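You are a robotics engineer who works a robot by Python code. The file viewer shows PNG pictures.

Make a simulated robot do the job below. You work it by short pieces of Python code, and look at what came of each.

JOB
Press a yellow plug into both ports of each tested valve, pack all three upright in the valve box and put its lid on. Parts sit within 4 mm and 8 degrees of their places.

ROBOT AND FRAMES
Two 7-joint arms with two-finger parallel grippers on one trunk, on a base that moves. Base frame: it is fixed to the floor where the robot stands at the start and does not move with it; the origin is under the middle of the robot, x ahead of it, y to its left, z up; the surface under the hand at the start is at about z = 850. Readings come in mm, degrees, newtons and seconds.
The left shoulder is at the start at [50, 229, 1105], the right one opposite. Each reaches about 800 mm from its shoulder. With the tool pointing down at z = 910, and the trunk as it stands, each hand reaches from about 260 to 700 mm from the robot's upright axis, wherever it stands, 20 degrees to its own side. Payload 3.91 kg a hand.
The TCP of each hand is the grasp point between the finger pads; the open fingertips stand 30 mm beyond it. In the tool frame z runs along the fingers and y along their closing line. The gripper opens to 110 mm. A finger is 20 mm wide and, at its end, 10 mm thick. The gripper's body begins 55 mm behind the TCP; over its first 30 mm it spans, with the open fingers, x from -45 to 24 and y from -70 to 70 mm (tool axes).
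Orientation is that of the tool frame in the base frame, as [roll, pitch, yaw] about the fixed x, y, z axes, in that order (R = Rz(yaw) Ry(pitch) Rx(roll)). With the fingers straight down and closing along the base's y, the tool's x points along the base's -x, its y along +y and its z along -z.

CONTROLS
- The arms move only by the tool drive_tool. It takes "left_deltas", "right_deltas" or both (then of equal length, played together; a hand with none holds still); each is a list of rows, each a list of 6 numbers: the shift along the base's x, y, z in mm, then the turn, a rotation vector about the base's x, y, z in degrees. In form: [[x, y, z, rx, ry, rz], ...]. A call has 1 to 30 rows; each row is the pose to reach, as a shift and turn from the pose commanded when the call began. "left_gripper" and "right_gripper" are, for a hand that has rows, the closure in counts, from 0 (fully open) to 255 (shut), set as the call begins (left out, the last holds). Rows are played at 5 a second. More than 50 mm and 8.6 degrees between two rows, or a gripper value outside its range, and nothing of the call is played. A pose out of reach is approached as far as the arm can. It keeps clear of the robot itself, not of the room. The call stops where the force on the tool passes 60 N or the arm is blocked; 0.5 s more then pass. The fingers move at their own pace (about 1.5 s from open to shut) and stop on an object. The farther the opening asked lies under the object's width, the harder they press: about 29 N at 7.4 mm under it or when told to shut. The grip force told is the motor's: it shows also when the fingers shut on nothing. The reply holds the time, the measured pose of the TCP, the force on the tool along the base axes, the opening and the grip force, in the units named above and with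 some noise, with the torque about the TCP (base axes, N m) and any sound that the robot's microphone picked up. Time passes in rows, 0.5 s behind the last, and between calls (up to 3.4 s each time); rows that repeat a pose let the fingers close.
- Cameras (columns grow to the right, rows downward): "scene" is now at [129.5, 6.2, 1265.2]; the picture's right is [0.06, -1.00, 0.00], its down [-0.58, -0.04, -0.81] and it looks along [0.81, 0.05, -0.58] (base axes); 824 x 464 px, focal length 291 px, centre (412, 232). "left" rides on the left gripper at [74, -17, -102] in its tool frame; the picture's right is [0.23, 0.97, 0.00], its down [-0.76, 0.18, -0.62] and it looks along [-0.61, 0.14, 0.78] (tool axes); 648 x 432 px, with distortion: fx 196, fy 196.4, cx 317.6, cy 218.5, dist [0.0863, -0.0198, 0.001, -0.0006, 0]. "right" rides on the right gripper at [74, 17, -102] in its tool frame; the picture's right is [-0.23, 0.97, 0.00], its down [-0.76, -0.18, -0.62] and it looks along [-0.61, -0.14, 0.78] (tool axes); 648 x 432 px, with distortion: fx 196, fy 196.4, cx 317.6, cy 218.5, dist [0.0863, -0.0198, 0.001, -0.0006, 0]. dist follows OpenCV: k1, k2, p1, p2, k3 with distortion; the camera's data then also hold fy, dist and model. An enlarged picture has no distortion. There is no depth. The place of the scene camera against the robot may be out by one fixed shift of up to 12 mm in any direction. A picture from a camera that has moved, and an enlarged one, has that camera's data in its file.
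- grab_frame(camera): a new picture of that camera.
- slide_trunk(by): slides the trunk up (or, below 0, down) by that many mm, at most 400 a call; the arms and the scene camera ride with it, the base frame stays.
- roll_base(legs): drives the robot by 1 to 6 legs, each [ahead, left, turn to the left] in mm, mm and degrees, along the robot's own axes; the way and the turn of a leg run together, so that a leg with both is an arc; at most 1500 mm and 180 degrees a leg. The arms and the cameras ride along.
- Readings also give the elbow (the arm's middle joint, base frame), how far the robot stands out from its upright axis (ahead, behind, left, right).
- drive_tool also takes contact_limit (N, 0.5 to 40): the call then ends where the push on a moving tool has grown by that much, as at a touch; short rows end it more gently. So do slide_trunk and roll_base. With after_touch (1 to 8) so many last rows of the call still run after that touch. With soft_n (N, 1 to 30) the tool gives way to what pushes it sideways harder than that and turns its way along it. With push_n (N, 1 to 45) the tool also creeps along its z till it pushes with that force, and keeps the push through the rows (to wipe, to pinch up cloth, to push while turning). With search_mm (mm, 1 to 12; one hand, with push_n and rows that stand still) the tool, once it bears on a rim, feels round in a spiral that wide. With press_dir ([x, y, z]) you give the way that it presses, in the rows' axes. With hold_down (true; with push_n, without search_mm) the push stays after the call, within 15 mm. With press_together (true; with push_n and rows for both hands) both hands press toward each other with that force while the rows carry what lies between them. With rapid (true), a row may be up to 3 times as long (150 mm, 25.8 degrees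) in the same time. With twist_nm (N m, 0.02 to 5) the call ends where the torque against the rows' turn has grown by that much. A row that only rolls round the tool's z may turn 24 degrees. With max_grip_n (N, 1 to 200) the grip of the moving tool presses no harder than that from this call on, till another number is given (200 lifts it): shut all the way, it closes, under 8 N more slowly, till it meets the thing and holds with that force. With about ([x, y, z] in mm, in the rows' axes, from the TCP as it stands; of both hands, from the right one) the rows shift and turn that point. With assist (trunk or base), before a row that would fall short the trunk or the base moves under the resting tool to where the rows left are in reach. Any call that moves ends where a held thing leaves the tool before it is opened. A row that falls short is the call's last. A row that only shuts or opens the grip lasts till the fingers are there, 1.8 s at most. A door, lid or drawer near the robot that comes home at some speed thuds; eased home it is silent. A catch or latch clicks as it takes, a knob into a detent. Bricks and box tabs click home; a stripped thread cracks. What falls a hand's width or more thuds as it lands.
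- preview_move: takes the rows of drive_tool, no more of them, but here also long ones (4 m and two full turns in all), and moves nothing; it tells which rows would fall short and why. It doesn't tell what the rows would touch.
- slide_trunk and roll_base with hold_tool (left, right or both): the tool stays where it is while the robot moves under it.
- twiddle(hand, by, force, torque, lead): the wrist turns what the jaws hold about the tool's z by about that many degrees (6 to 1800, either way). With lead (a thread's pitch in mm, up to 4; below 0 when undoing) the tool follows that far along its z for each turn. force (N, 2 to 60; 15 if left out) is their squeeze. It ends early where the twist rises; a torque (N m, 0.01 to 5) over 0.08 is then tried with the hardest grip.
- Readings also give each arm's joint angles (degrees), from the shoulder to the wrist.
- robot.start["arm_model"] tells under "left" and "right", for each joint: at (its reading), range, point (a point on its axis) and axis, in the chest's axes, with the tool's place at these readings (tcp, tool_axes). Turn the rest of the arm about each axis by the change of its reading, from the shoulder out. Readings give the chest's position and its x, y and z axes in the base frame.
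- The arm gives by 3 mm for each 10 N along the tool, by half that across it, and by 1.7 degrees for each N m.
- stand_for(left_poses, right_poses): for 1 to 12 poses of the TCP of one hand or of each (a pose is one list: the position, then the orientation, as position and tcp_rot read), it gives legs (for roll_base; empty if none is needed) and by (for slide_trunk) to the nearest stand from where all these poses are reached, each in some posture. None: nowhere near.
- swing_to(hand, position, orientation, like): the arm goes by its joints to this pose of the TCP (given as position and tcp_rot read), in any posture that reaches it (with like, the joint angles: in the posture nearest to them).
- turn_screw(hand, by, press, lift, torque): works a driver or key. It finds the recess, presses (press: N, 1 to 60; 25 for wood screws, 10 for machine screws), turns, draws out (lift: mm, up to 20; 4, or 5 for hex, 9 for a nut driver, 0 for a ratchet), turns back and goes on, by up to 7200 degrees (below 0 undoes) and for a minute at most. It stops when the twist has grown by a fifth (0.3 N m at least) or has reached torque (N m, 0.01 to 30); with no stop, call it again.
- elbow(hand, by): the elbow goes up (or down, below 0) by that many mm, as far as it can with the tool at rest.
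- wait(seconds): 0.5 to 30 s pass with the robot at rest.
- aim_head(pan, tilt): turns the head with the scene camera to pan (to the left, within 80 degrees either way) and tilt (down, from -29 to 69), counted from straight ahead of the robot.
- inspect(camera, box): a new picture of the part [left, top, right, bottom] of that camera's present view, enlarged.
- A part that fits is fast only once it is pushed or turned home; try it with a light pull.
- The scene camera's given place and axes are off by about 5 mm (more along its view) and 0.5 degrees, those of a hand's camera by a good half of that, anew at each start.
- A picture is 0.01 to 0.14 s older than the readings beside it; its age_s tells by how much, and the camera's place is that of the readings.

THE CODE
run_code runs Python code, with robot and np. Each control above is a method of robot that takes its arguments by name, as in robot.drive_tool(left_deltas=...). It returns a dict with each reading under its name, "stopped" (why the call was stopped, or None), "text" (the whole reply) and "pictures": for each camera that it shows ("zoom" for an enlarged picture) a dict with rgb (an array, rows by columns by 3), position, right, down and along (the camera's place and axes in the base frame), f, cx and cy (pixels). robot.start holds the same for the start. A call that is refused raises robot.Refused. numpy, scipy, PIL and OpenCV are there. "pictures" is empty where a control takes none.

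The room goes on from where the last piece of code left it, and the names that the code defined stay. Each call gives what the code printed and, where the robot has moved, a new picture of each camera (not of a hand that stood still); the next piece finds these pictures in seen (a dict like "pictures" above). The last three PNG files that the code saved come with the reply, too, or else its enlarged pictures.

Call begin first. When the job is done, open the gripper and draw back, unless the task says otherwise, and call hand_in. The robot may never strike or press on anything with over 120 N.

Request:
begin()

```text
The code runs in /workdir/runs/start0.
t: 0.0
left_position: [414.8, 42.3, 1149.5]
left_tcp_rot: [-179.9, 0.0, -179.9]
left_wrist_force: [0.2, -0.1, 0.0]
left_wrist_torque: [0.0, -0.01, -0.01]
left_width: 109.9
left_grasp_force: 0.0
left_joint angles: [109.2, 16.8, -71.4, 86.4, -71.5, 114.2, -103.4]
left_elbow: [333.3, 300.1, 1208.0]
right_position: [391.1, -278.4, 1192.1]
right_tcp_rot: [-180.0, 0.0, 180.0]
right_wrist_force: [0.4, 0.6, -0.8]
right_wrist_torque: [0.03, 0.02, 0.01]
right_width: 110.1
right_grasp_force: 0.1
right_joint angles: [-16.7, 138.6, 39.4, 94.7, -42.6, 97.0, -147.8]
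right_elbow: [135.7, -424.5, 1330.3]
trunk travel left (down, up): [-325.0, 178.0]
robot x, y, heading: [-1.8, 0.4, 0.0]
stands out: [459.0, 295.0, 368.0, 499.0]
chest position: [-0.1, 0.0, 1105.4]
chest axes: [[1.0, 0.0, 0.0], [0.0, 1.0, 0.0], [0.0, 0.0, 1.0]]
head pan, tilt: [3.6, 35.6]
at 0 s; pictures: scene, right, left
```

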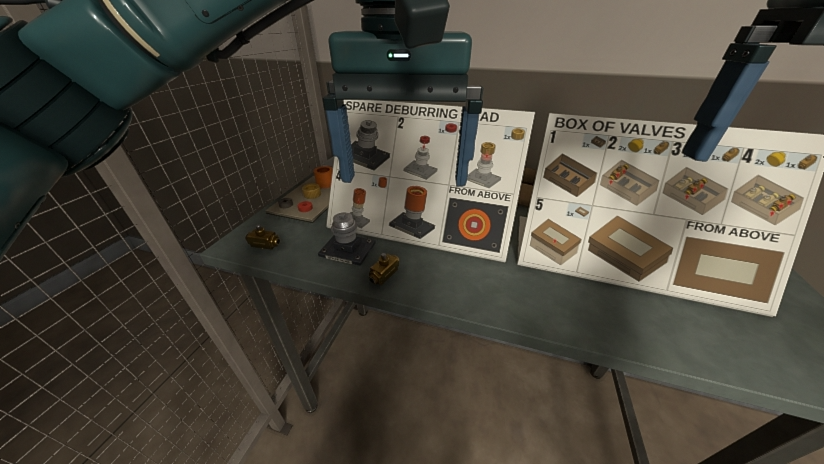

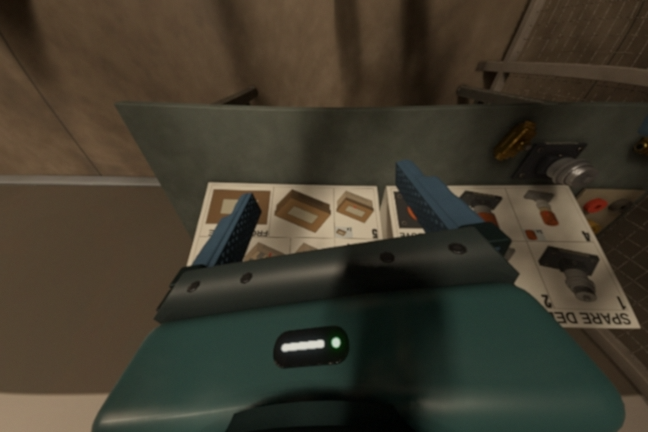

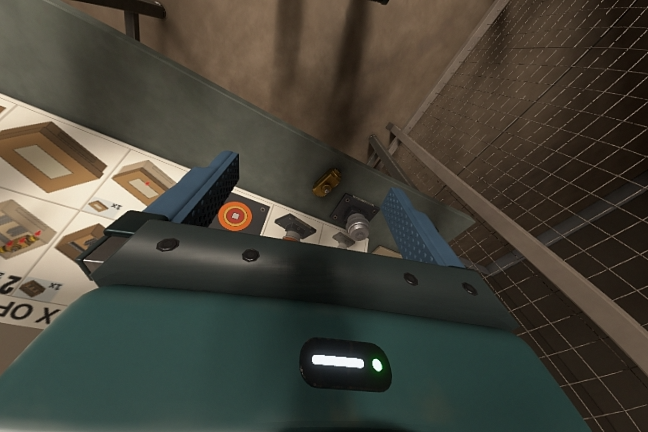

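```python
import numpy as np, cv2
from PIL import Image
def save(p,name):
    Image.fromarray(np.asarray(p['rgb']).astype(np.uint8)).save(name)
r=robot.inspect(camera='scene',box=[510,100,824,330]); save(r['pictures']['zoom'],'a.png')
print(r['text'])
r=robot.inspect(camera='scene',box=[220,150,440,310]); save(r['pictures']['zoom'],'b.png')
print(robot.start.keys()); print(robot.start['arm_model'])
```

```text
2.02 times; it has an f, cx and cy of its own
dict_keys(['stopped', 'text', 't', 'left_position', 'left_tcp_rot', 'left_wrist_force', 'left_wrist_torque', 'left_width', 'left_grasp_force', 'left_joint angles', 'left_elbow', 'right_position', 'right_tcp_rot', 'right_wrist_force', 'right_wrist_torque', 'right_width', 'right_grasp_force', 'right_joint angles', 'right_elbow', 'trunk travel left (down, up)', 'robot x, y, heading', 'stands out', 'chest position', 'chest axes', 'head pan, tilt', 'pictures', 'arm_model'])
{'left': {'at': [109.2, 16.83, -71.44, 86.39, -71.49, 114.18, -103.37], 'range': [[-66.0, 170.0], [-23.0, 147.0], [-147.0, 147.0], [2.0, 144.0], [-164.0, 164.0], [-115.0, 115.0], [-172.0, 172.0]], 'point': [[50.0, 164.6, 0.0], [50.0, 229.0, 0.0], [134.1, 255.9, 29.3], [333.3, 300.6, 105.4], [371.4, 222.3, 150.5], [414.5, 41.3, 234.1], [414.5, 41.3, 179.1]], 'axis': [[0.0, -1.0, 0.0], [-0.3288, 0.0, 0.9444], [-0.904, -0.2895, -0.3147], [0.3987, -0.3047, -0.865], [-0.211, 0.8874, -0.4099], [0.9729, 0.2313, -0.0001], [0.0, 0.0002, 1.0]], 'slides': [False, False, False, False, False, False, False], 'tcp': [414.5, 41.2, 44.1], 'tool_axes': [[-1.0, -0.0001, 0.0], [-0.0001, 1.0, -0.0002], [0.0, -0.0002, -1.0]]}, 'right': {'at': [-16.69, 138.55, 39.42, 94.7, -42.63, 96.96, -147.82], 'range': [[-66.0, 170.0], [-23.0, 147.0], [-147.0, 147.0], [2.0, 144.0], [-164.0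, 164.0], [-115.0, 115.0], [-172.0, 172.0]], 'point': [[50.0, -164.6, 0.0], [50.0, -229.0, 0.0], [70.0, -290.6, 66.8], [134.0, -424.7, 226.2], [220.3, -386.3, 252.4], [391.7, -278.5, 277.2], [391.7, -278.5, 222.2]], 'axis': [[0.0, -1.0, 0.0], [-0.9579, 0.0, 0.2872], [0.2153, -0.6619, 0.718], [-0.4614, 0.579, 0.6722], [0.8401, 0.5287, 0.1213], [-0.5326, 0.8463, -0.0001], [0.0001, 0.0, -1.0]], 'slides': [False, False, False, False, False, False, False], 'tcp': [391.7, -278.5, 87.2], 'tool_axes': [[-1.0, 0.0, -0.0001], [0.0, 1.0, 0.0], [0.0001, 0.0, -1.0]]}}
at 0 s; pictures: a.png, b.png
```

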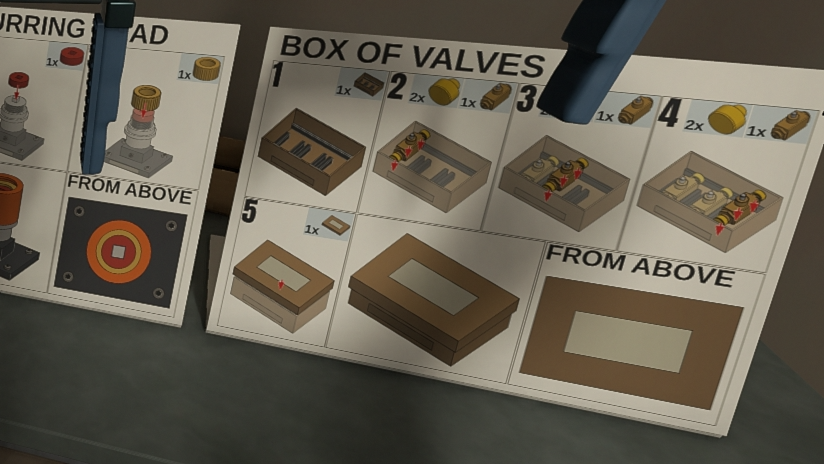

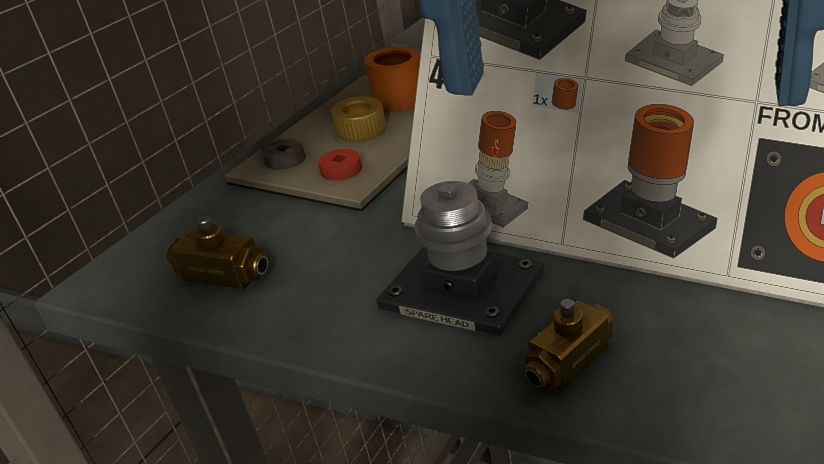

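```python
ims=[]
for pan,tilt in [(70,25),(-70,25),(-35,25),(35,25)]:
    r=robot.aim_head(pan=pan,tilt=tilt)
    p=robot.grab_frame(camera='scene')['pictures']['scene']
    ims.append(p['rgb'])
Image.fromarray(np.vstack(ims[:2])).save('a.png')
Image.fromarray(np.vstack(ims[2:])).save('b.png')
print(r['text'])
```

```text
t: 7.6
left_position: [414.8, 42.3, 1149.5]
left_tcp_rot: [-179.9, 0.0, -179.9]
left_wrist_force: [0.2, 0.4, -1.0]
left_wrist_torque: [-0.03, 0.03, 0.01]
left_width: 109.9
left_grasp_force: 0.0
left_joint angles: [109.2, 16.8, -71.4, 86.4, -71.5, 114.2, -103.4]
left_elbow: [333.3, 300.1, 1208.0]
right_position: [391.1, -278.4, 1192.1]
right_tcp_rot: [-180.0, 0.0, 180.0]
right_wrist_force: [0.0, -0.2, -0.5]
right_wrist_torque: [0.01, 0.01, 0.03]
right_width: 110.1
right_grasp_force: 0.0
right_joint angles: [-16.7, 138.6, 39.4, 94.7, -42.6, 97.0, -147.8]
right_elbow: [135.7, -424.5, 1330.3]
trunk travel left (down, up): [-325.0, 178.0]
robot x, y, heading: [-1.8, 0.4, 0.0]
stands out: [459.0, 295.0, 368.0, 499.0]
chest position: [-0.1, 0.0, 1105.4]
chest axes: [[1.0, 0.0, 0.0], [0.0, 1.0, 0.0], [0.0, 0.0, 1.0]]
head pan, tilt: [35.0, 25.0]
at 8 s; pictures: scene, a.png, b.png
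```

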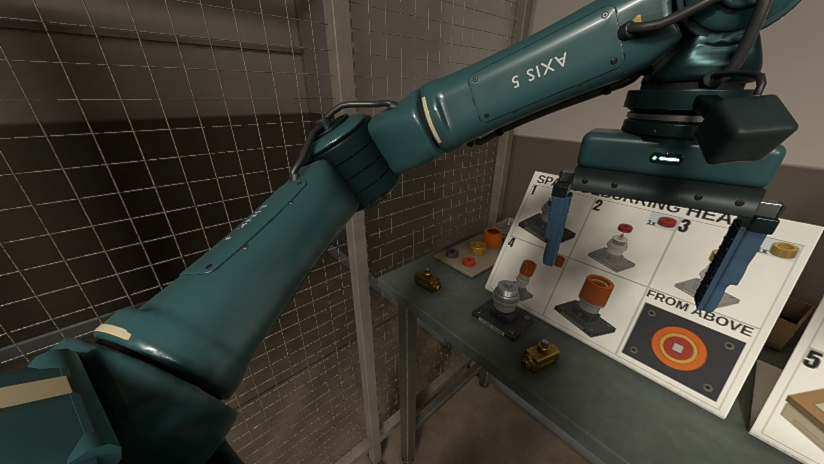

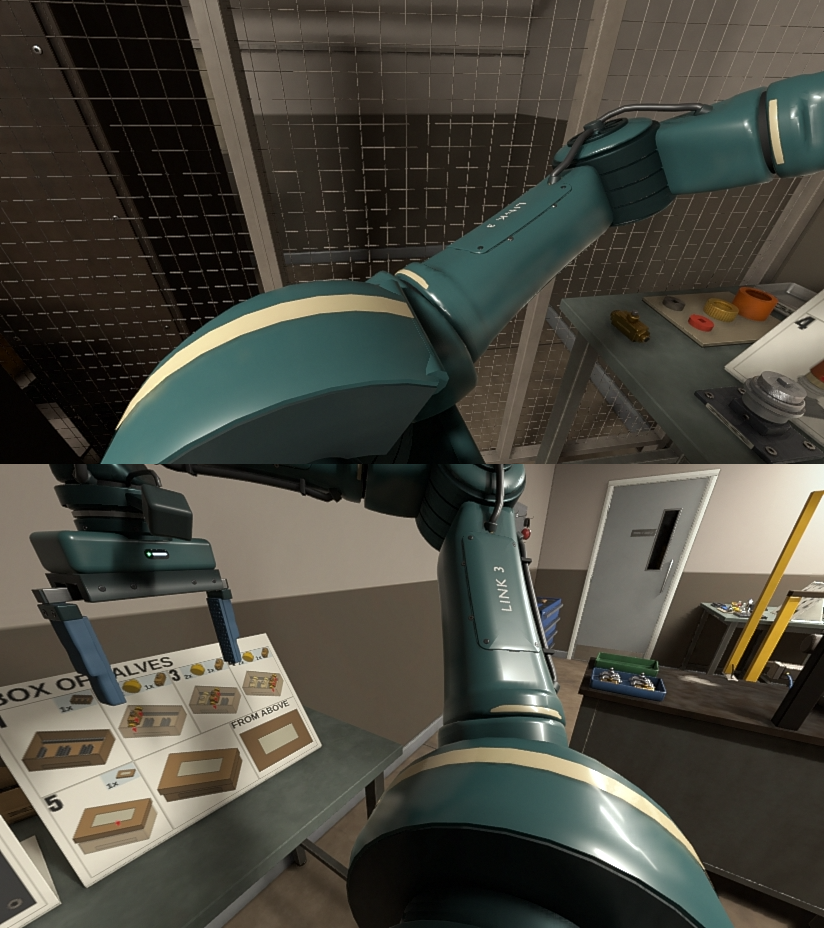

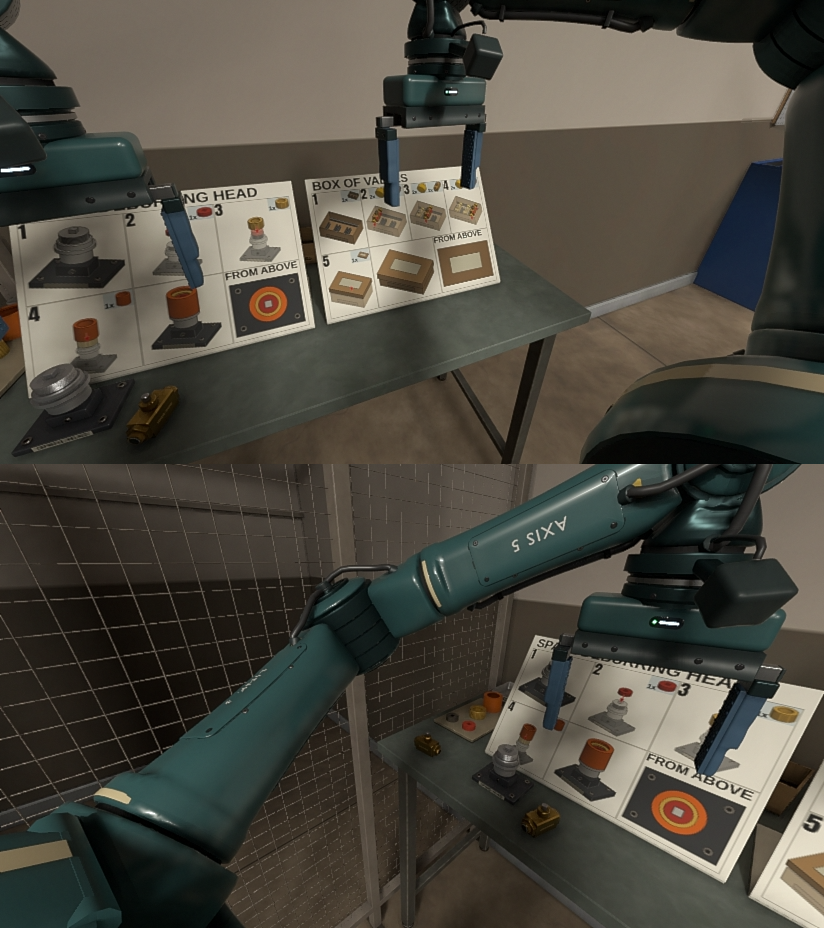

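```python
robot.aim_head(pan=-80,tilt=15)
p=robot.grab_frame(camera='scene')['pictures']['scene']; save(p,'a.png')
print({k:v for k,v in p.items() if k!='rgb'})
r=robot.inspect(camera='scene',box=[500,120,824,320]); save(r['pictures']['zoom'],'b.png')
robot.aim_head(pan=-35,tilt=25)
r=robot.inspect(camera='scene',box=[300,160,500,270]); save(r['pictures']['zoom'],'c.png')
```

```text
{'position': array([  48. , -106.8, 1303. ]), 'right': array([-0.985 , -0.1725,  0.    ]), 'down': array([-0.0449,  0.2563, -0.9656]), 'along': array([ 0.1666, -0.9511, -0.2602]), 'f': 291.4, 'cx': 412.0, 'cy': 232.0, 'age_s': 0.04}
at 11 s; pictures: scene, a.png, b.png, c.png
```

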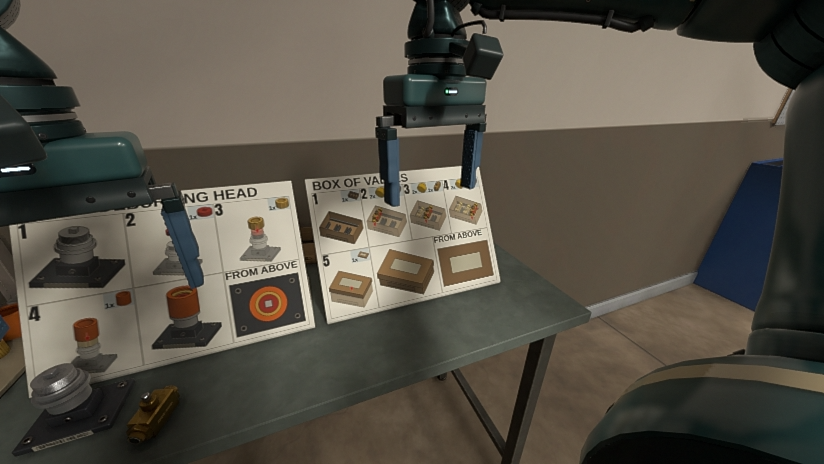

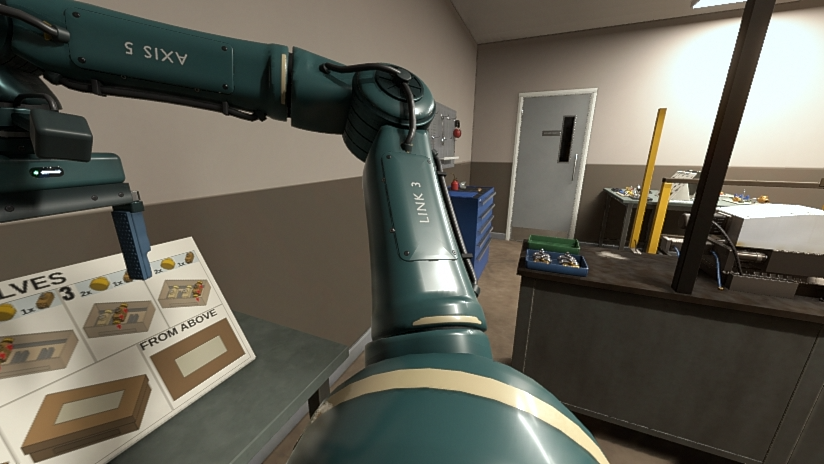

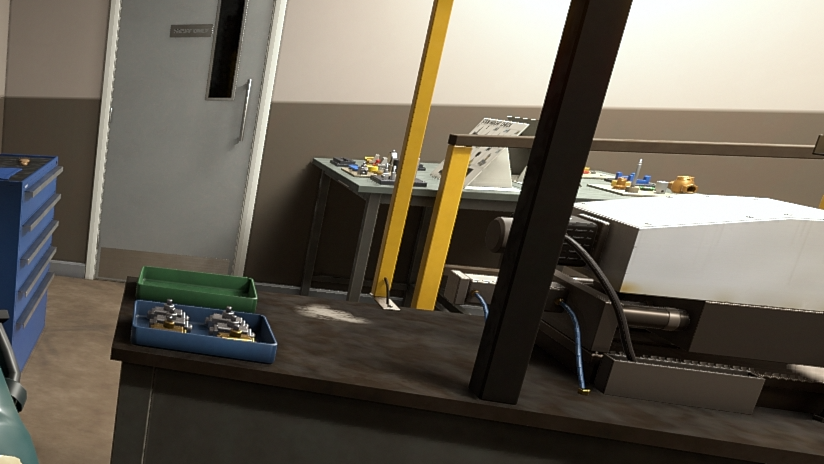

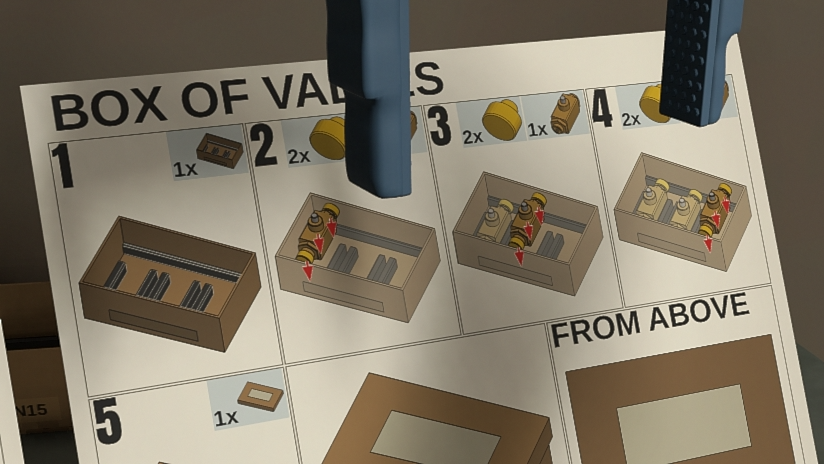

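```python
r=robot.slide_trunk(by=175)
print(r['text'])
robot.aim_head(pan=0,tilt=38)
p=robot.grab_frame(camera='scene')['pictures']['scene']
print({k:v for k,v in p.items() if k!='rgb'})
```

```text
t: 14.2
left_position: [414.8, 40.6, 1323.7]
left_tcp_rot: [-179.9, 0.0, -179.9]
left_wrist_force: [0.3, 0.1, 0.5]
left_wrist_torque: [-0.02, -0.02, 0.01]
left_width: 109.9
left_grasp_force: 0.0
left_joint angles: [109.2, 16.8, -71.3, 86.3, -71.5, 114.3, -103.4]
left_elbow: [331.3, 303.0, 1381.5]
right_position: [391.3, -279.0, 1366.7]
right_tcp_rot: [-180.0, 0.0, 180.0]
right_wrist_force: [0.6, -0.1, 0.3]
right_wrist_torque: [0.02, 0.02, 0.01]
right_width: 110.1
right_grasp_force: 0.1
right_joint angles: [-16.6, 138.7, 39.3, 94.6, -42.5, 97.0, -147.9]
right_elbow: [133.4, -424.6, 1501.4]
trunk travel left (down, up): [-500.0, 3.0]
robot x, y, heading: [-1.8, 0.4, 0.0]
stands out: [460.0, 295.0, 367.0, 499.0]
chest position: [1.2, 0.2, 1279.6]
chest axes: [[1.0, 0.0, -0.0001], [0.0, 1.0, 0.0001], [0.0001, -0.0001, 1.0]]
head pan, tilt: [-35.1, 25.0]
{'position': array([1.2790e+02, 1.0000e-01, 1.4346e+03]), 'right': array([ 7.e-04, -1.e+00,  0.e+00]), 'down': array([-6.160e-01, -5.000e-04, -7.877e-01]), 'along': array([ 7.877e-01,  6.000e-04, -6.160e-01]), 'f': 291.4, 'cx': 412.0, 'cy': 232.0, 'age_s': 0.036}
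at 16 s; pictures: scene, right, left
```

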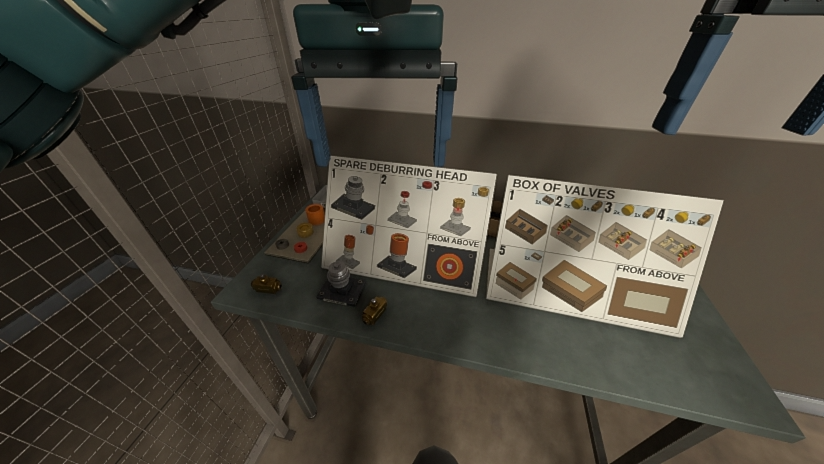

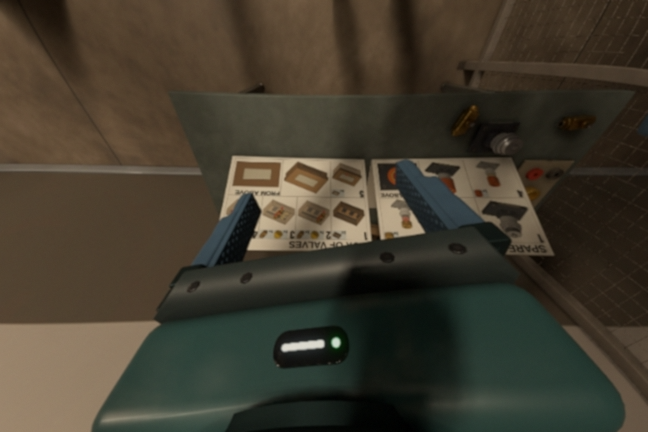

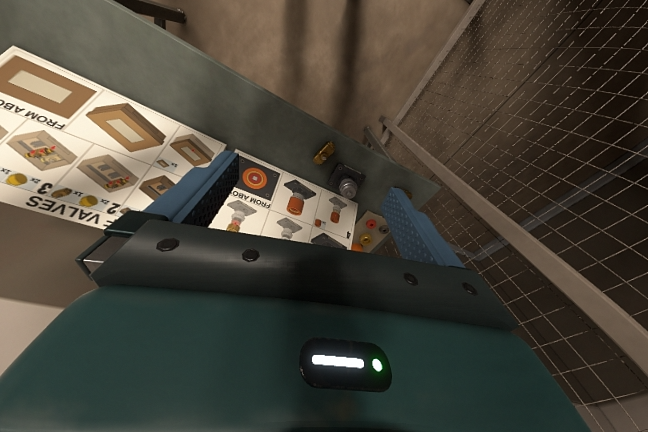

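```python
from scipy.spatial.transform import Rotation as Rot
np.set_printoptions(precision=1,suppress=True)
def ray(p,u,v):
    if 'dist' in p and p['dist'] is not None and np.any(np.array(p['dist'])!=0):
        K=np.array([[p['f'],0,p['cx']],[0,p.get('fy',p['f']),p['cy']],[0,0,1.]])
        x,y=cv2.undistortPointsIter(np.array([[[u,v]]],float),K,np.array(p['dist'],float),None,None,(cv2.TERM_CRITERIA_COUNT|cv2.TERM_CRITERIA_EPS,50,1e-9))[0,0]
    else:
        x=(u-p['cx'])/p['f']; y=(v-p['cy'])/p.get('fy',p['f'])
    d=np.array(p['along'])+x*np.array(p['right'])+y*np.array(p['down'])
    return np.array(p['position'],float),d/np.linalg.norm(d)
def onz(p,u,v,z):
    o,d=ray(p,u,v); return o+d*(z-o[2])/d[2]
def proj(p,P):
    q=np.atleast_2d(np.array(P,float))-np.array(p['position'])
    x=q@p['right']/(q@p['along']); y=q@p['down']/(q@p['along'])
    if 'dist' in p and p['dist'] is not None:
        k1,k2,p1,p2,k3=p['dist']; r2=x*x+y*y; s=1+k1*r2+k2*r2**2+k3*r2**3
        x,y=x*s+2*p1*x*y+p2*(r2+2*x*x), y*s+p1*(r2+2*y*y)+2*p2*x*y
    return np.stack([p['cx']+p['f']*x,p['cy']+p.get('fy',p['f'])*y],-1).squeeze()
def tri(obs):
    A=np.zeros((3,3));b=np.zeros(3);rs=[]
    for p,u,v in obs:
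        o,d=ray(p,u,v);M=np.eye(3)-np.outer(d,d);A+=M;b+=M@o;rs.append((o,M))
    X=np.linalg.solve(A,b); return X,[round(float(np.linalg.norm(M@(X-o))),1) for o,M in rs]
s0=robot.start['pictures']['scene']; s1=seen['scene']
print(seen['left'].keys())
for n,a,b in [('tableFL',(187,256),(213,303)),('cardV bl',(517,264),(487,297)),('cardV br',(776,316),(683,336)),('cardV tl',(548,113),(508,176)),('cardD tr',(534,111),(496,174)),('cardD br',(506,262),(477,296)),('valve1',(262,238),(265,285)),('valve2',(384,268),(374,310))]:
    print(n,tri([(s0,*a),(s1,*b)]))
for uv in [(213,303),(803,438),(699,287),(723,199),(331,156),(322,268)]: print(uv,onz(s1,*uv,850))
r=robot.inspect(camera='scene',box=[490,170,730,340]); save(r['pictures']['zoom'],'a.png')
```

```text
dict_keys(['position', 'right', 'down', 'along', 'f', 'cx', 'cy', 'fy', 'dist', 'model', 'age_s', 'rgb'])
tableFL (array([532.7, 450.4, 908.8]), [11.1, 11.1])
cardV bl (array([ 615.7, -192. ,  841.1]), [0.5, 0.5])
cardV br (array([ 496.2, -604.6,  851.6]), [1.2, 1.2])
cardV tl (array([ 730.9, -218. , 1125.6]), [0.6, 0.6])
cardD tr (array([ 736.6, -192.1, 1127.6]), [0.0, 0.0])
cardD br (array([ 612. , -165.4,  849. ]), [0.4, 0.4])
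valve1 (array([618.6, 366.2, 883.3]), [0.7, 0.7])
valve2 (array([550.7,  88.3, 873.4]), [0.6, 0.6])
(213, 303) [588.9 494.6 850. ]
(803, 438) [ 303.9 -668.6  850. ]
(699, 287) [ 641.7 -752.5  850. ]
(723, 199) [ 1080.3 -1183.5   850. ]
(331, 156) [1478.   396.9  850. ]
(322, 268) [710.9 253.7 850. ]
at 16 s; pictures: a.png
```

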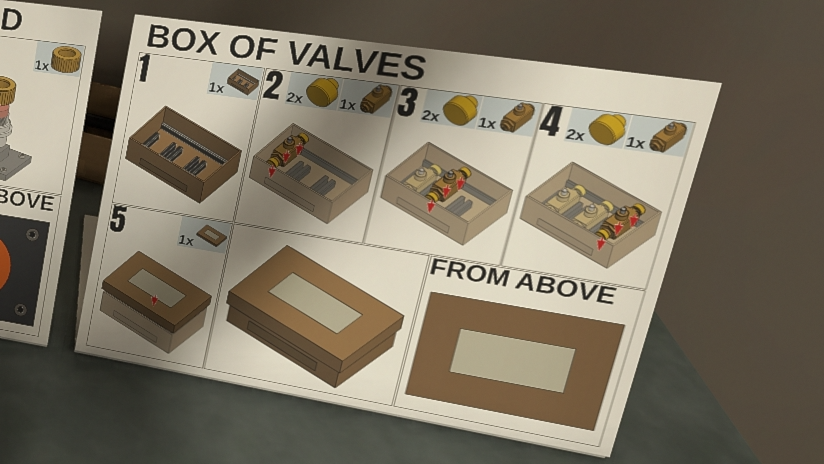

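```python
state={}
def upd(r):
    for k,v in r.items():
        if k not in('pictures','text'): state[k]=v
    return r
upd(robot.wait(seconds=0.5))
def Rof(h): return Rot.from_euler('xyz',state[h+'_tcp_rot'],degrees=True)
def Pof(h): return np.array(state[h+'_position'],float)
def rows_to(h,P=None,R=None,step=40,astep=7.5,n=None):
    P0=Pof(h);R0=Rof(h)
    d=np.zeros(3) if P is None else np.array(P,float)-P0
    rv=np.zeros(3) if R is None else (R*R0.inv()).as_rotvec(degrees=True)
    if n is None: n=max(1,int(np.ceil(max(np.linalg.norm(d)/step,np.linalg.norm(rv)/astep))))
    return [list(map(float,np.r_[d*i/n,rv*i/n])) for i in range(1,n+1)]
def down(yaw=0): # tool down, tool x along -x of base turned by yaw
    return Rot.from_euler('xyz',[180,0,180+yaw],degrees=True)
print(robot.preview_move(right_deltas=rows_to('right',[740,-300,1250],down(-14)))['text'])
print(robot.preview_move(left_deltas=rows_to('left',[760,100,1250],down(-14)))['text'])
```

```text
right hand would fall short: row 6, 7, 8, 9, 10 (row 6: joint 1, 2 at its end (1 is at the shoulder); short by 38.0 mm and 1.0 degrees; no clear posture reaches the last pose from here; it does with the base 200.0 mm ahead and 0.0 to the left; with assist the robot looks for a place from which the rows are in reach)
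left hand would fall short: row 6, 7, 8, 9 (row 6: joint 4, 7 at its end (1 is at the shoulder); short by 32.0 mm and 1.0 degrees; no clear posture reaches the last pose from here; it does with the base 200.0 mm ahead and 0.0 to the left; with assist the robot looks for a place from which the rows are in reach)
at 16 s; pictures: scene
```

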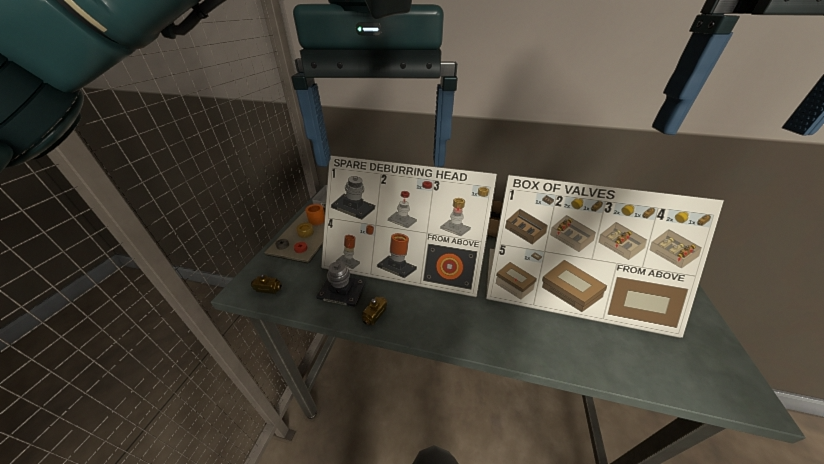

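```python
for uv in [(775,393),(824,408),(283,432),(312,415)]: print(uv,onz(s1,*uv,0))
ims=[];PP=[]
for pan,tilt in [(-50,40),(0,69),(-80,45),(60,50)]:
    r=robot.aim_head(pan=pan,tilt=tilt)
    p=robot.grab_frame(camera='scene')['pictures']['scene']
    ims.append(p['rgb']);PP.append(p)
Image.fromarray(np.vstack(ims[:2])).save('a.png')
Image.fromarray(np.vstack(ims[2:])).save('b.png')
```

```text
(775, 393) [  739.6 -1699.5     0. ]
(824, 408) [  675.4 -1857.4     0. ]
(283, 432) [580.1 549.5   0. ]
(312, 415) [645.3 443.7   0. ]
at 24 s; pictures: scene, a.png, b.png
```

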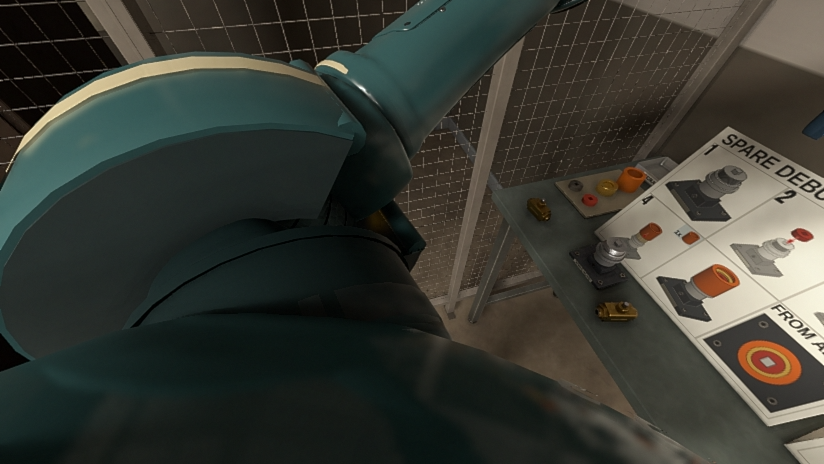

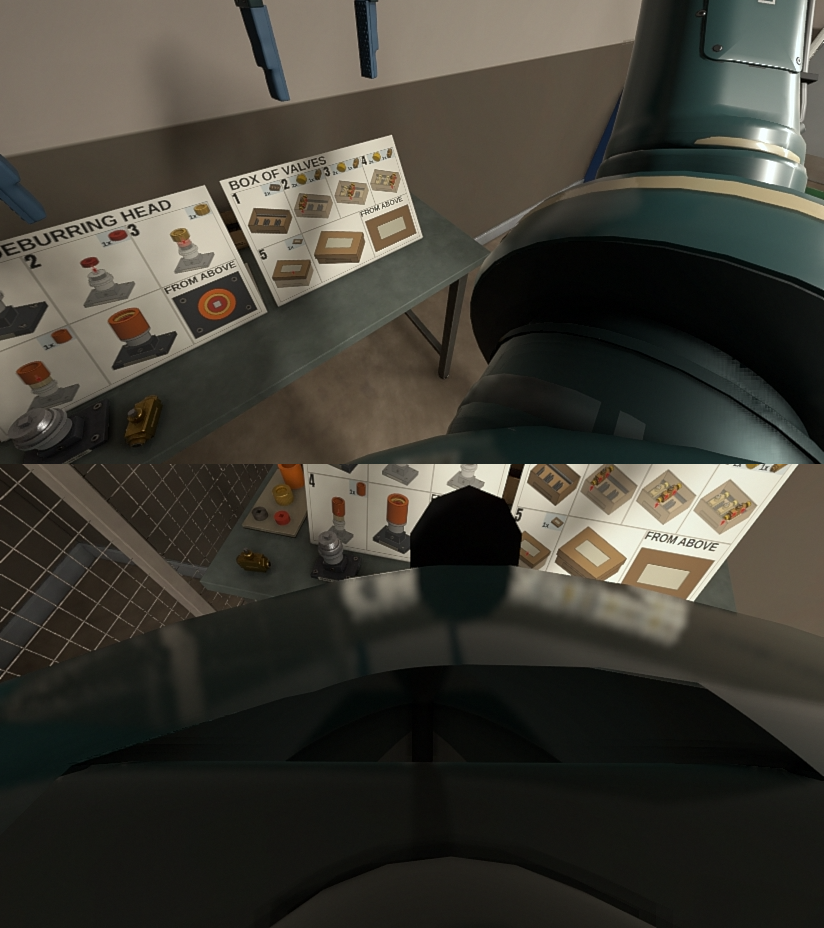

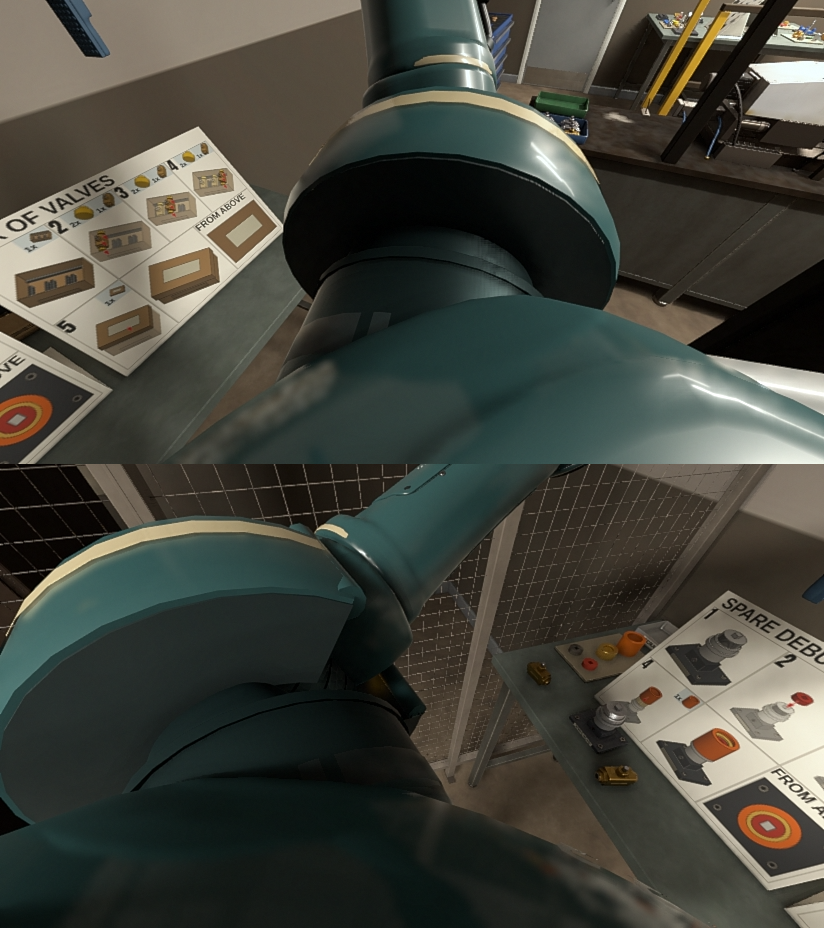

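```python
robot.aim_head(pan=-10,tilt=35)
r=upd(robot.swing_to(hand='right',position=[760,-300,1350],orientation=[180,-45,-14]))
print(r['text'])
```

```text
Traceback (most recent call last):
  File "code8", line 2, in <module>
    r=upd(robot.swing_to(hand='right',position=[760,-300,1350],orientation=[180,-45,-14]))
          ~~~~~~~~~~~~~~^^^^^^^^^^^^^^^^^^^^^^^^^^^^^^^^^^^^^^^^^^^^^^^^^^^^^^^^^^^^^^^^^
Refused: it found no way there; nothing moved
at 26 s; pictures: scene
```

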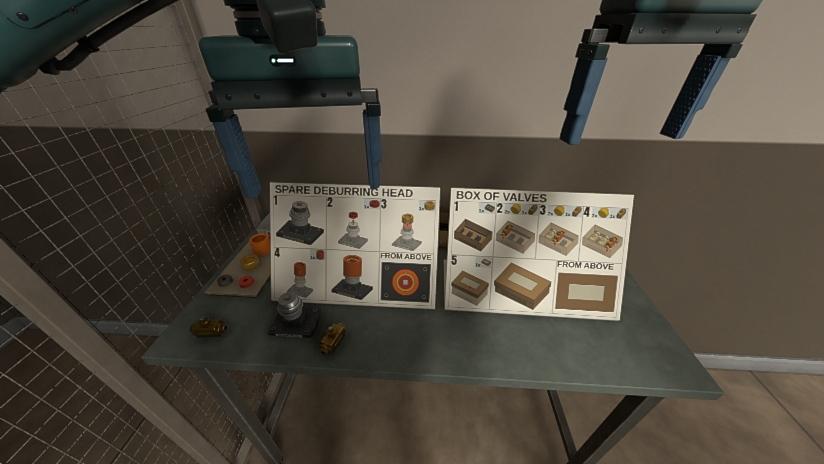

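```python
AM=robot.start['arm_model']
from scipy.optimize import least_squares
def _rot(a,t):
    a=np.array(a,float);a/=np.linalg.norm(a);K=np.array([[0,-a[2],a[1]],[a[2],0,-a[0]],[-a[1],a[0],0]])
    return np.eye(3)+np.sin(t)*K+(1-np.cos(t))*K@K
def fk(h,q,full=False):
    m=AM[h];R=np.eye(3);t=np.zeros(3);pts=[];axs=[]
    for i in range(7):
        p=np.array(m['point'][i]);a=np.array(m['axis'][i])
        pts.append(R@p+t);axs.append(R@a)
        Ri=_rot(a,np.radians(q[i]-m['at'][i]))
        t=R@(p-Ri@p)+t;R=R@Ri
    P=R@np.array(m['tcp'])+t;RR=R@np.array(m['tool_axes']).T
    return (P,RR,np.array(pts),np.array(axs)) if full else (P,RR)
def chest(): return np.array(state['chest position'],float),np.array(state['chest axes'],float).T
def ik(h,P,R,q0,ch=None,it=80,margin=3):
    c,A=chest() if ch is None else ch
    Pc=A.T@(np.array(P,float)-c);Rc=A.T@R.as_matrix()
    rg=np.array(AM[h]['range']);lo=rg[:,0]+margin;hi=rg[:,1]-margin
    q=np.clip(np.array(q0,float),lo,hi)
    for k in range(it):
        p,r,pts,axs=fk(h,q,True)
        e=np.r_[Pc-p,200*Rot.from_matrix(Rc@r.T).as_rotvec()]
        if np.linalg.norm(e)<0.3:break
        J=np.vstack([np.cross(axs,p-pts).T,200*axs.T])
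        act=np.ones(7,bool)
        for _ in range(3):
            Ja=J*act
            dq=np.degrees(Ja.T@np.linalg.solve(Ja@Ja.T+300*np.eye(6),e))
            bad=((q<=lo+1e-6)&(dq<0))|((q>=hi-1e-6)&(dq>0))
            if not bad.any():break
            act&=~bad
        m=np.abs(dq).max()
        if m>20:dq*=20/m
        q=np.clip(q+dq,lo,hi)
    return q,np.linalg.norm(e)
def iks(h,P,R,n=20,ch=None,margin=3):
    rg=np.array(AM[h]['range']);out=[];rs=np.random.RandomState(0)
    for i in range(n):
        q0=state[h+'_joint angles'] if i==0 else rs.uniform(rg[:,0],rg[:,1])
        q,e=ik(h,P,R,q0,ch,margin=margin)
        if e<1: out.append(q)
    return out
def E(r,p,y): return Rot.from_euler('xyz',[r,p,y],degrees=True)
c,A=chest()
for h in('left','right'):
    p,r=fk(h,state[h+'_joint angles']);print(A@p+c,state[h+'_position'],state[h+'_joint angles'])
for q in iks('right',[760,-300,1350],E(180,-45,-14)): print(q,fk('right',q,True)[2][3]+c)
print()
for q in iks('left',[760,100,1350],E(180,-45,-14)): print(q,fk('left',q,True)[2][3]+c)
```

```text
[ 415.5   41.4 1325.1] [414.2, 40.2, 1324.4] [109.3, 16.7, -71.3, 86.2, -71.5, 114.4, -103.4]
[ 392.6 -278.2 1367.8] [391.1, -278.8, 1367.2] [-16.6, 138.7, 39.3, 94.5, -42.4, 97.1, -148.0]
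at 26 s; pictures: none, as the robot has not moved
```

```python
for P,R in [([720,-300,1300],E(180,-45,-14)),([760,-300,1330],E(180,-60,-14)),([740,-300,1300],E(180,-60,166)*E(0,0,0)),([720,-300,1300],E(180,45,166))]:
    print(P,R.as_matrix()[:,2])
    for q in iks('right',P,R,n=12): print('  ',q,fk('right',q,True)[2][3]+c)
```

```text
[720, -300, 1300] [ 0.7 -0.2 -0.7]
   [  85.8   22.   -39.8   54.1 -149.3   84.8   26.4] [ 343.8 -332.8 1273.7]
   [ 86.4 -14.1  41.5  54.1 -45.  -80.  169. ] [ 355.3 -165.9 1275.6]
   [ 80.6  -3.8  16.8  54.  157.4  86.8  -0.8] [ 359.8 -213.7 1248.1]
   [ 86.4 -14.1  41.5  54.1 -45.  -80.  169. ] [ 355.3 -165.9 1275.5]
   [  93.1   27.5  -60.2   54.1   47.   -79.3 -146.7] [ 333.1 -356.6 1305. ]
   [  88.3   24.3  -47.2   54.    36.9  -83.  -150.9] [ 340.  -342.9 1284.7]
   [  79.6    7.8   -6.7   54.     0.4  -89.1 -169. ] [ 357.1 -268.3 1243.7]
   [  79.6    7.8   -6.8   54.1    0.5  -89.1 -169. ] [ 357.1 -268.5 1243.6]
   [ 117.5  -20.   116.5   53.9 -106.5  -49.7  160.7] [ 319.  -139.6 1409.3]
   [  82.4   16.9  -26.5   54.1 -160.9   87.5   20.7] [ 350.1 -310.3 1257.5]
   [124.2 -15.6 134.1  54.1  54.7  42.4 -14.6] [ 309.  -159.1 1438.3]
[760, -300, 1330] [ 0.8 -0.2 -0.5]
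   [  85.3   19.   -37.3   50.4 -159.4   69.5   26.7] [ 348.5 -318.1 1271. ]
   [ 87.6 -14.8  45.2  50.4 -45.4 -61.7 169. ] [ 354.8 -163.1 1281.1]
   [ 80.9  -3.6  15.6  50.4 157.8  69.2   1.3] [ 360.  -214.6 1249.9]
   [ 87.6 -14.8  45.2  50.5 -45.4 -61.7 169. ] [ 354.8 -163.1 1281. ]
   [  89.2   22.8  -50.    50.4   30.   -67.2 -148.1] [ 343.1 -334.5 1288.3]
   [  87.9   21.7  -46.    50.5   27.1  -68.  -149.6] [ 344.8 -329.9 1282.5]
   [  80.1    5.4   -4.2   50.4   -5.8  -71.4 -169. ] [ 358.7 -256.6 1246.1]
   [  80.5    8.4  -10.8   50.4   -0.3  -71.6 -165.7] [ 357.4 -270.4 1248.2]
   [ 96.1 -20.   68.7  50.3 -62.6 -53.6 162.3] [ 346.4 -140.2 1318.4]
   [  85.    18.6  -36.    50.4 -160.3   69.7   26.2] [ 349.  -316.2 1269.7]
   [119.9 -16.6 128.3  50.4  66.7  30.  -19.1] [ 318.7 -155.  1419.2]
[740, -300, 1300] [-0.8  0.2 -0.5]
[720, -300, 1300] [ 0.7 -0.2 -0.7]
   [ 86.4 -14.1  41.6  54.  134.9  80.  169. ] [ 355.3 -165.8 1275.7]
   [126.7 -12.9 141.9  54.1  44.9  39.6 169. ] [ 305.1 -171.4 1449.1]
   [ 126.5   21.7 -141.1   54.1  -70.    48.1 -139.6] [ 295.8 -331.6 1441. ]
   [ 84.3  20.  -34.3  54.   26.1 -86.   24.1] [ 346.5 -324.1 1266.8]
   [ 87.1 -14.9  43.8  54.1 -47.  -79.3 -11.8] [ 354.6 -162.3 1278.9]
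   [ 84.2 -11.3  33.9  54.  -38.4 -82.5  -8.2] [ 357.4 -178.9 1265.2]
   [  86.9   23.   -42.9   54.  -146.6   84.1 -152.4] [ 342.2 -337.2 1278.4]
at 26 s; pictures: none, as the robot has not moved
```

```python
for sgn in (1,-1):
    rows=[[0,0,0,0,0,sgn*20*i] for i in range(1,10)]
    print(sgn,robot.preview_move(right_deltas=rows)['text'])
q=np.array(state['right_joint angles']);q2=q.copy();q2[6]+=20
print(Rot.from_matrix(fk('right',q2)[1]@fk('right',q)[1].T).as_rotvec(degrees=True))
```

```text
1 right hand would fall short: row 3, 4, 5, 6, 7, 8, 9 (row 3: joint 6, 7 at its end (1 is at the shoulder); short by 1.0 mm and 19.0 degrees; another posture of the arm reaches the last pose; with assist the robot looks for a place from which the rows are in reach)
-1 every row is in reach
[ -0.   0. -20.]
at 26 s; pictures: scene
```

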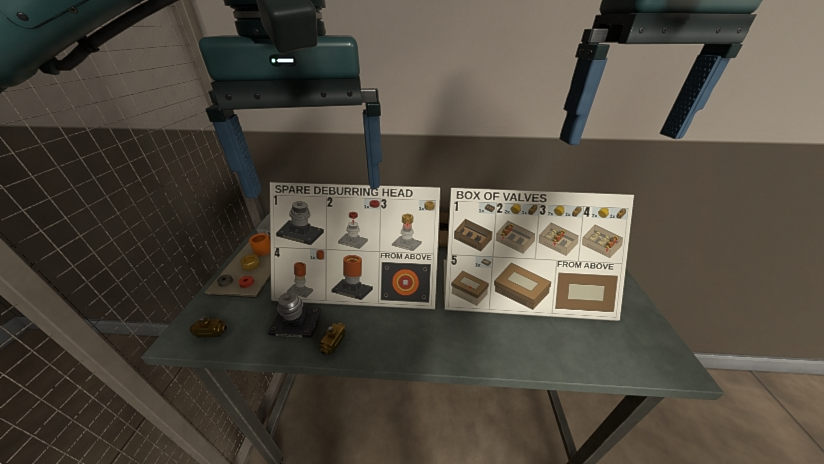

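```python
r=upd(robot.drive_tool(right_deltas=[[0,0,0,0,0,-20*i] for i in range(1,10)]))
print(r['stopped'],state['right_joint angles'],state['right_tcp_rot'])
rows=rows_to('right',[730,-300,1310],E(180,-50,-14))
pv=robot.preview_move(right_deltas=rows)['text'];print(pv)
if 'every row' in pv:
    r=upd(robot.drive_tool(right_deltas=rows));print(r['text'])
```

```text
None [-15.9, 139.2, 37.8, 94.5, -41.8, 96.3, 31.3] [-179.8, 0.0, -0.2]
right hand would fall short: row 9 (row 9: joint 1, 2 at its end (1 is at the shoulder); short by 29.0 mm and 4.0 degrees; another posture of the arm reaches the last pose; with assist the robot looks for a place from which the rows are in reach)
at 28 s; pictures: scene, right
```

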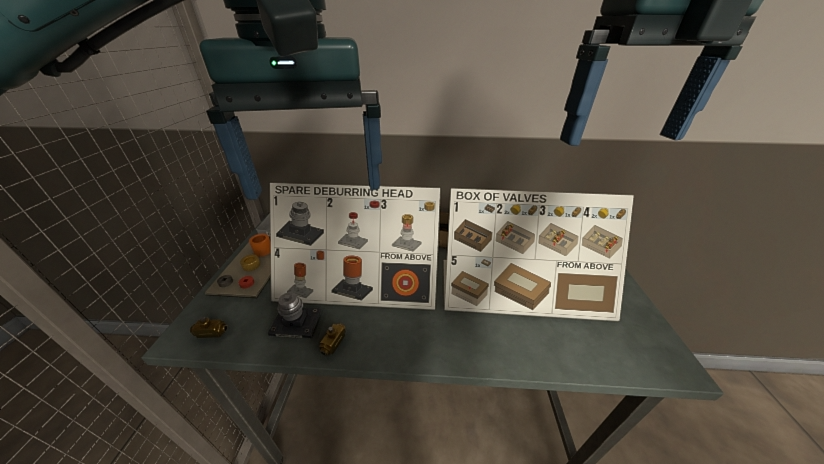

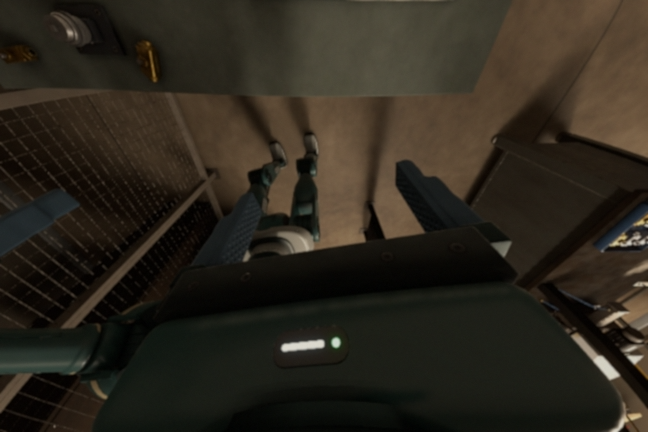

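```python
r=upd(robot.drive_tool(right_deltas=rows[:8]));print(r['text'])
```

```text
t: 30.1
left_position: [413.2, 40.8, 1325.0]
left_tcp_rot: [-179.9, 0.0, -179.9]
left_wrist_force: [-0.3, 0.7, 0.1]
left_wrist_torque: [0.01, -0.01, -0.02]
left_width: 109.9
left_grasp_force: 0.2
left_joint angles: [109.2, 16.8, -71.3, 86.3, -71.5, 114.3, -103.4]
left_elbow: [333.4, 300.9, 1386.5]
right_position: [691.8, -296.0, 1315.4]
right_tcp_rot: [178.7, -44.6, -11.5]
right_wrist_force: [1.2, -0.4, 1.1]
right_wrist_torque: [0.01, -0.02, -0.02]
right_width: 110.1
right_grasp_force: 0.1
right_joint angles: [-61.5, 146.8, 70.5, 63.0, -98.0, 64.7, 44.3]
right_elbow: [290.5, -381.4, 1401.6]
right joints allow a turn about the tool's z of: [120.0, -210.0]
trunk travel left (down, up): [-500.0, 3.0]
robot x, y, heading: [-1.9, 0.4, 0.0]
stands out: [732.0, 295.0, 368.0, 452.0]
chest position: [0.3, 0.1, 1278.5]
chest axes: [[1.0, 0.0, 0.0005], [0.0, 1.0, -0.0002], [-0.0005, 0.0002, 1.0]]
head pan, tilt: [-10.1, 35.0]
at 30 s; pictures: scene, right
```

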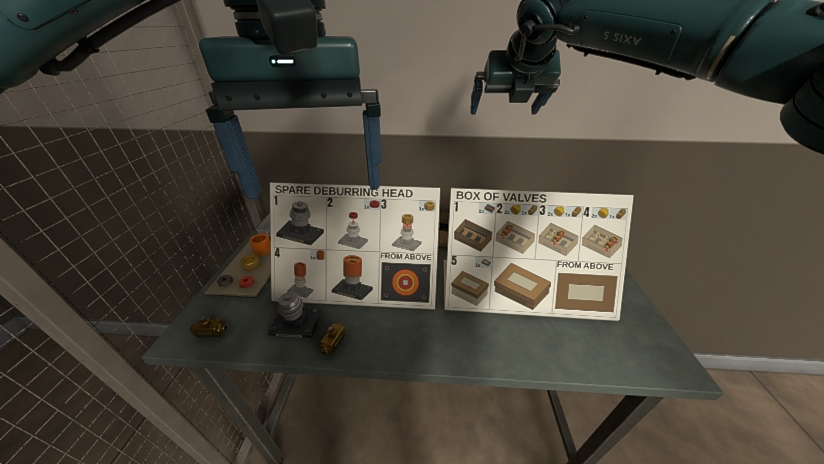

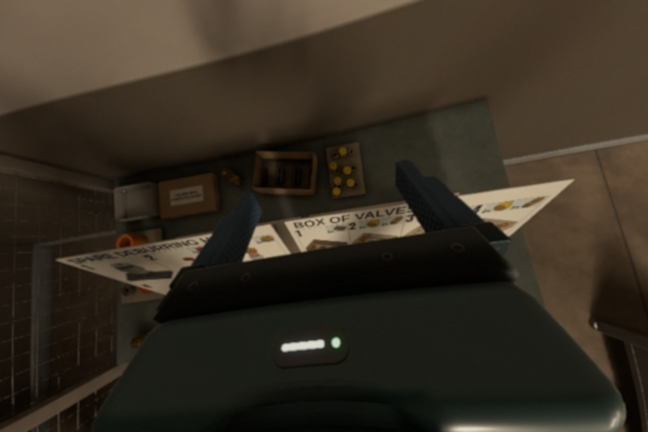

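```python
pr=seen['right']
for n,uv,z in [('box',(285,172),880),('plugs',(346,170),860),('valve3',(231,177),870),('lid',(189,195),870),('tray',(137,200),860),('table BR',(487,98),850),('table BL',(114,178),850)]:
    print(n,onz(pr,*uv,z))
r=robot.inspect(camera='right',box=[220,120,390,220]); save(r['pictures']['zoom'],'a.png'); z1=r['pictures']['zoom']
r=robot.inspect(camera='right',box=[100,140,270,240]); save(r['pictures']['zoom'],'b.png'); z2=r['pictures']['zoom']
```

```text
box [ 917.9 -211.2  880. ]
plugs [ 853.3 -382.2  860. ]
valve3 [979.2 -43.4 870. ]
lid [980.4 104.9 870. ]
tray [1041.2  283.3  860. ]
table BR [ 877.  -796.8  850. ]
table BL [1153.8  348.4  850. ]
at 30 s; pictures: a.png, b.png
```

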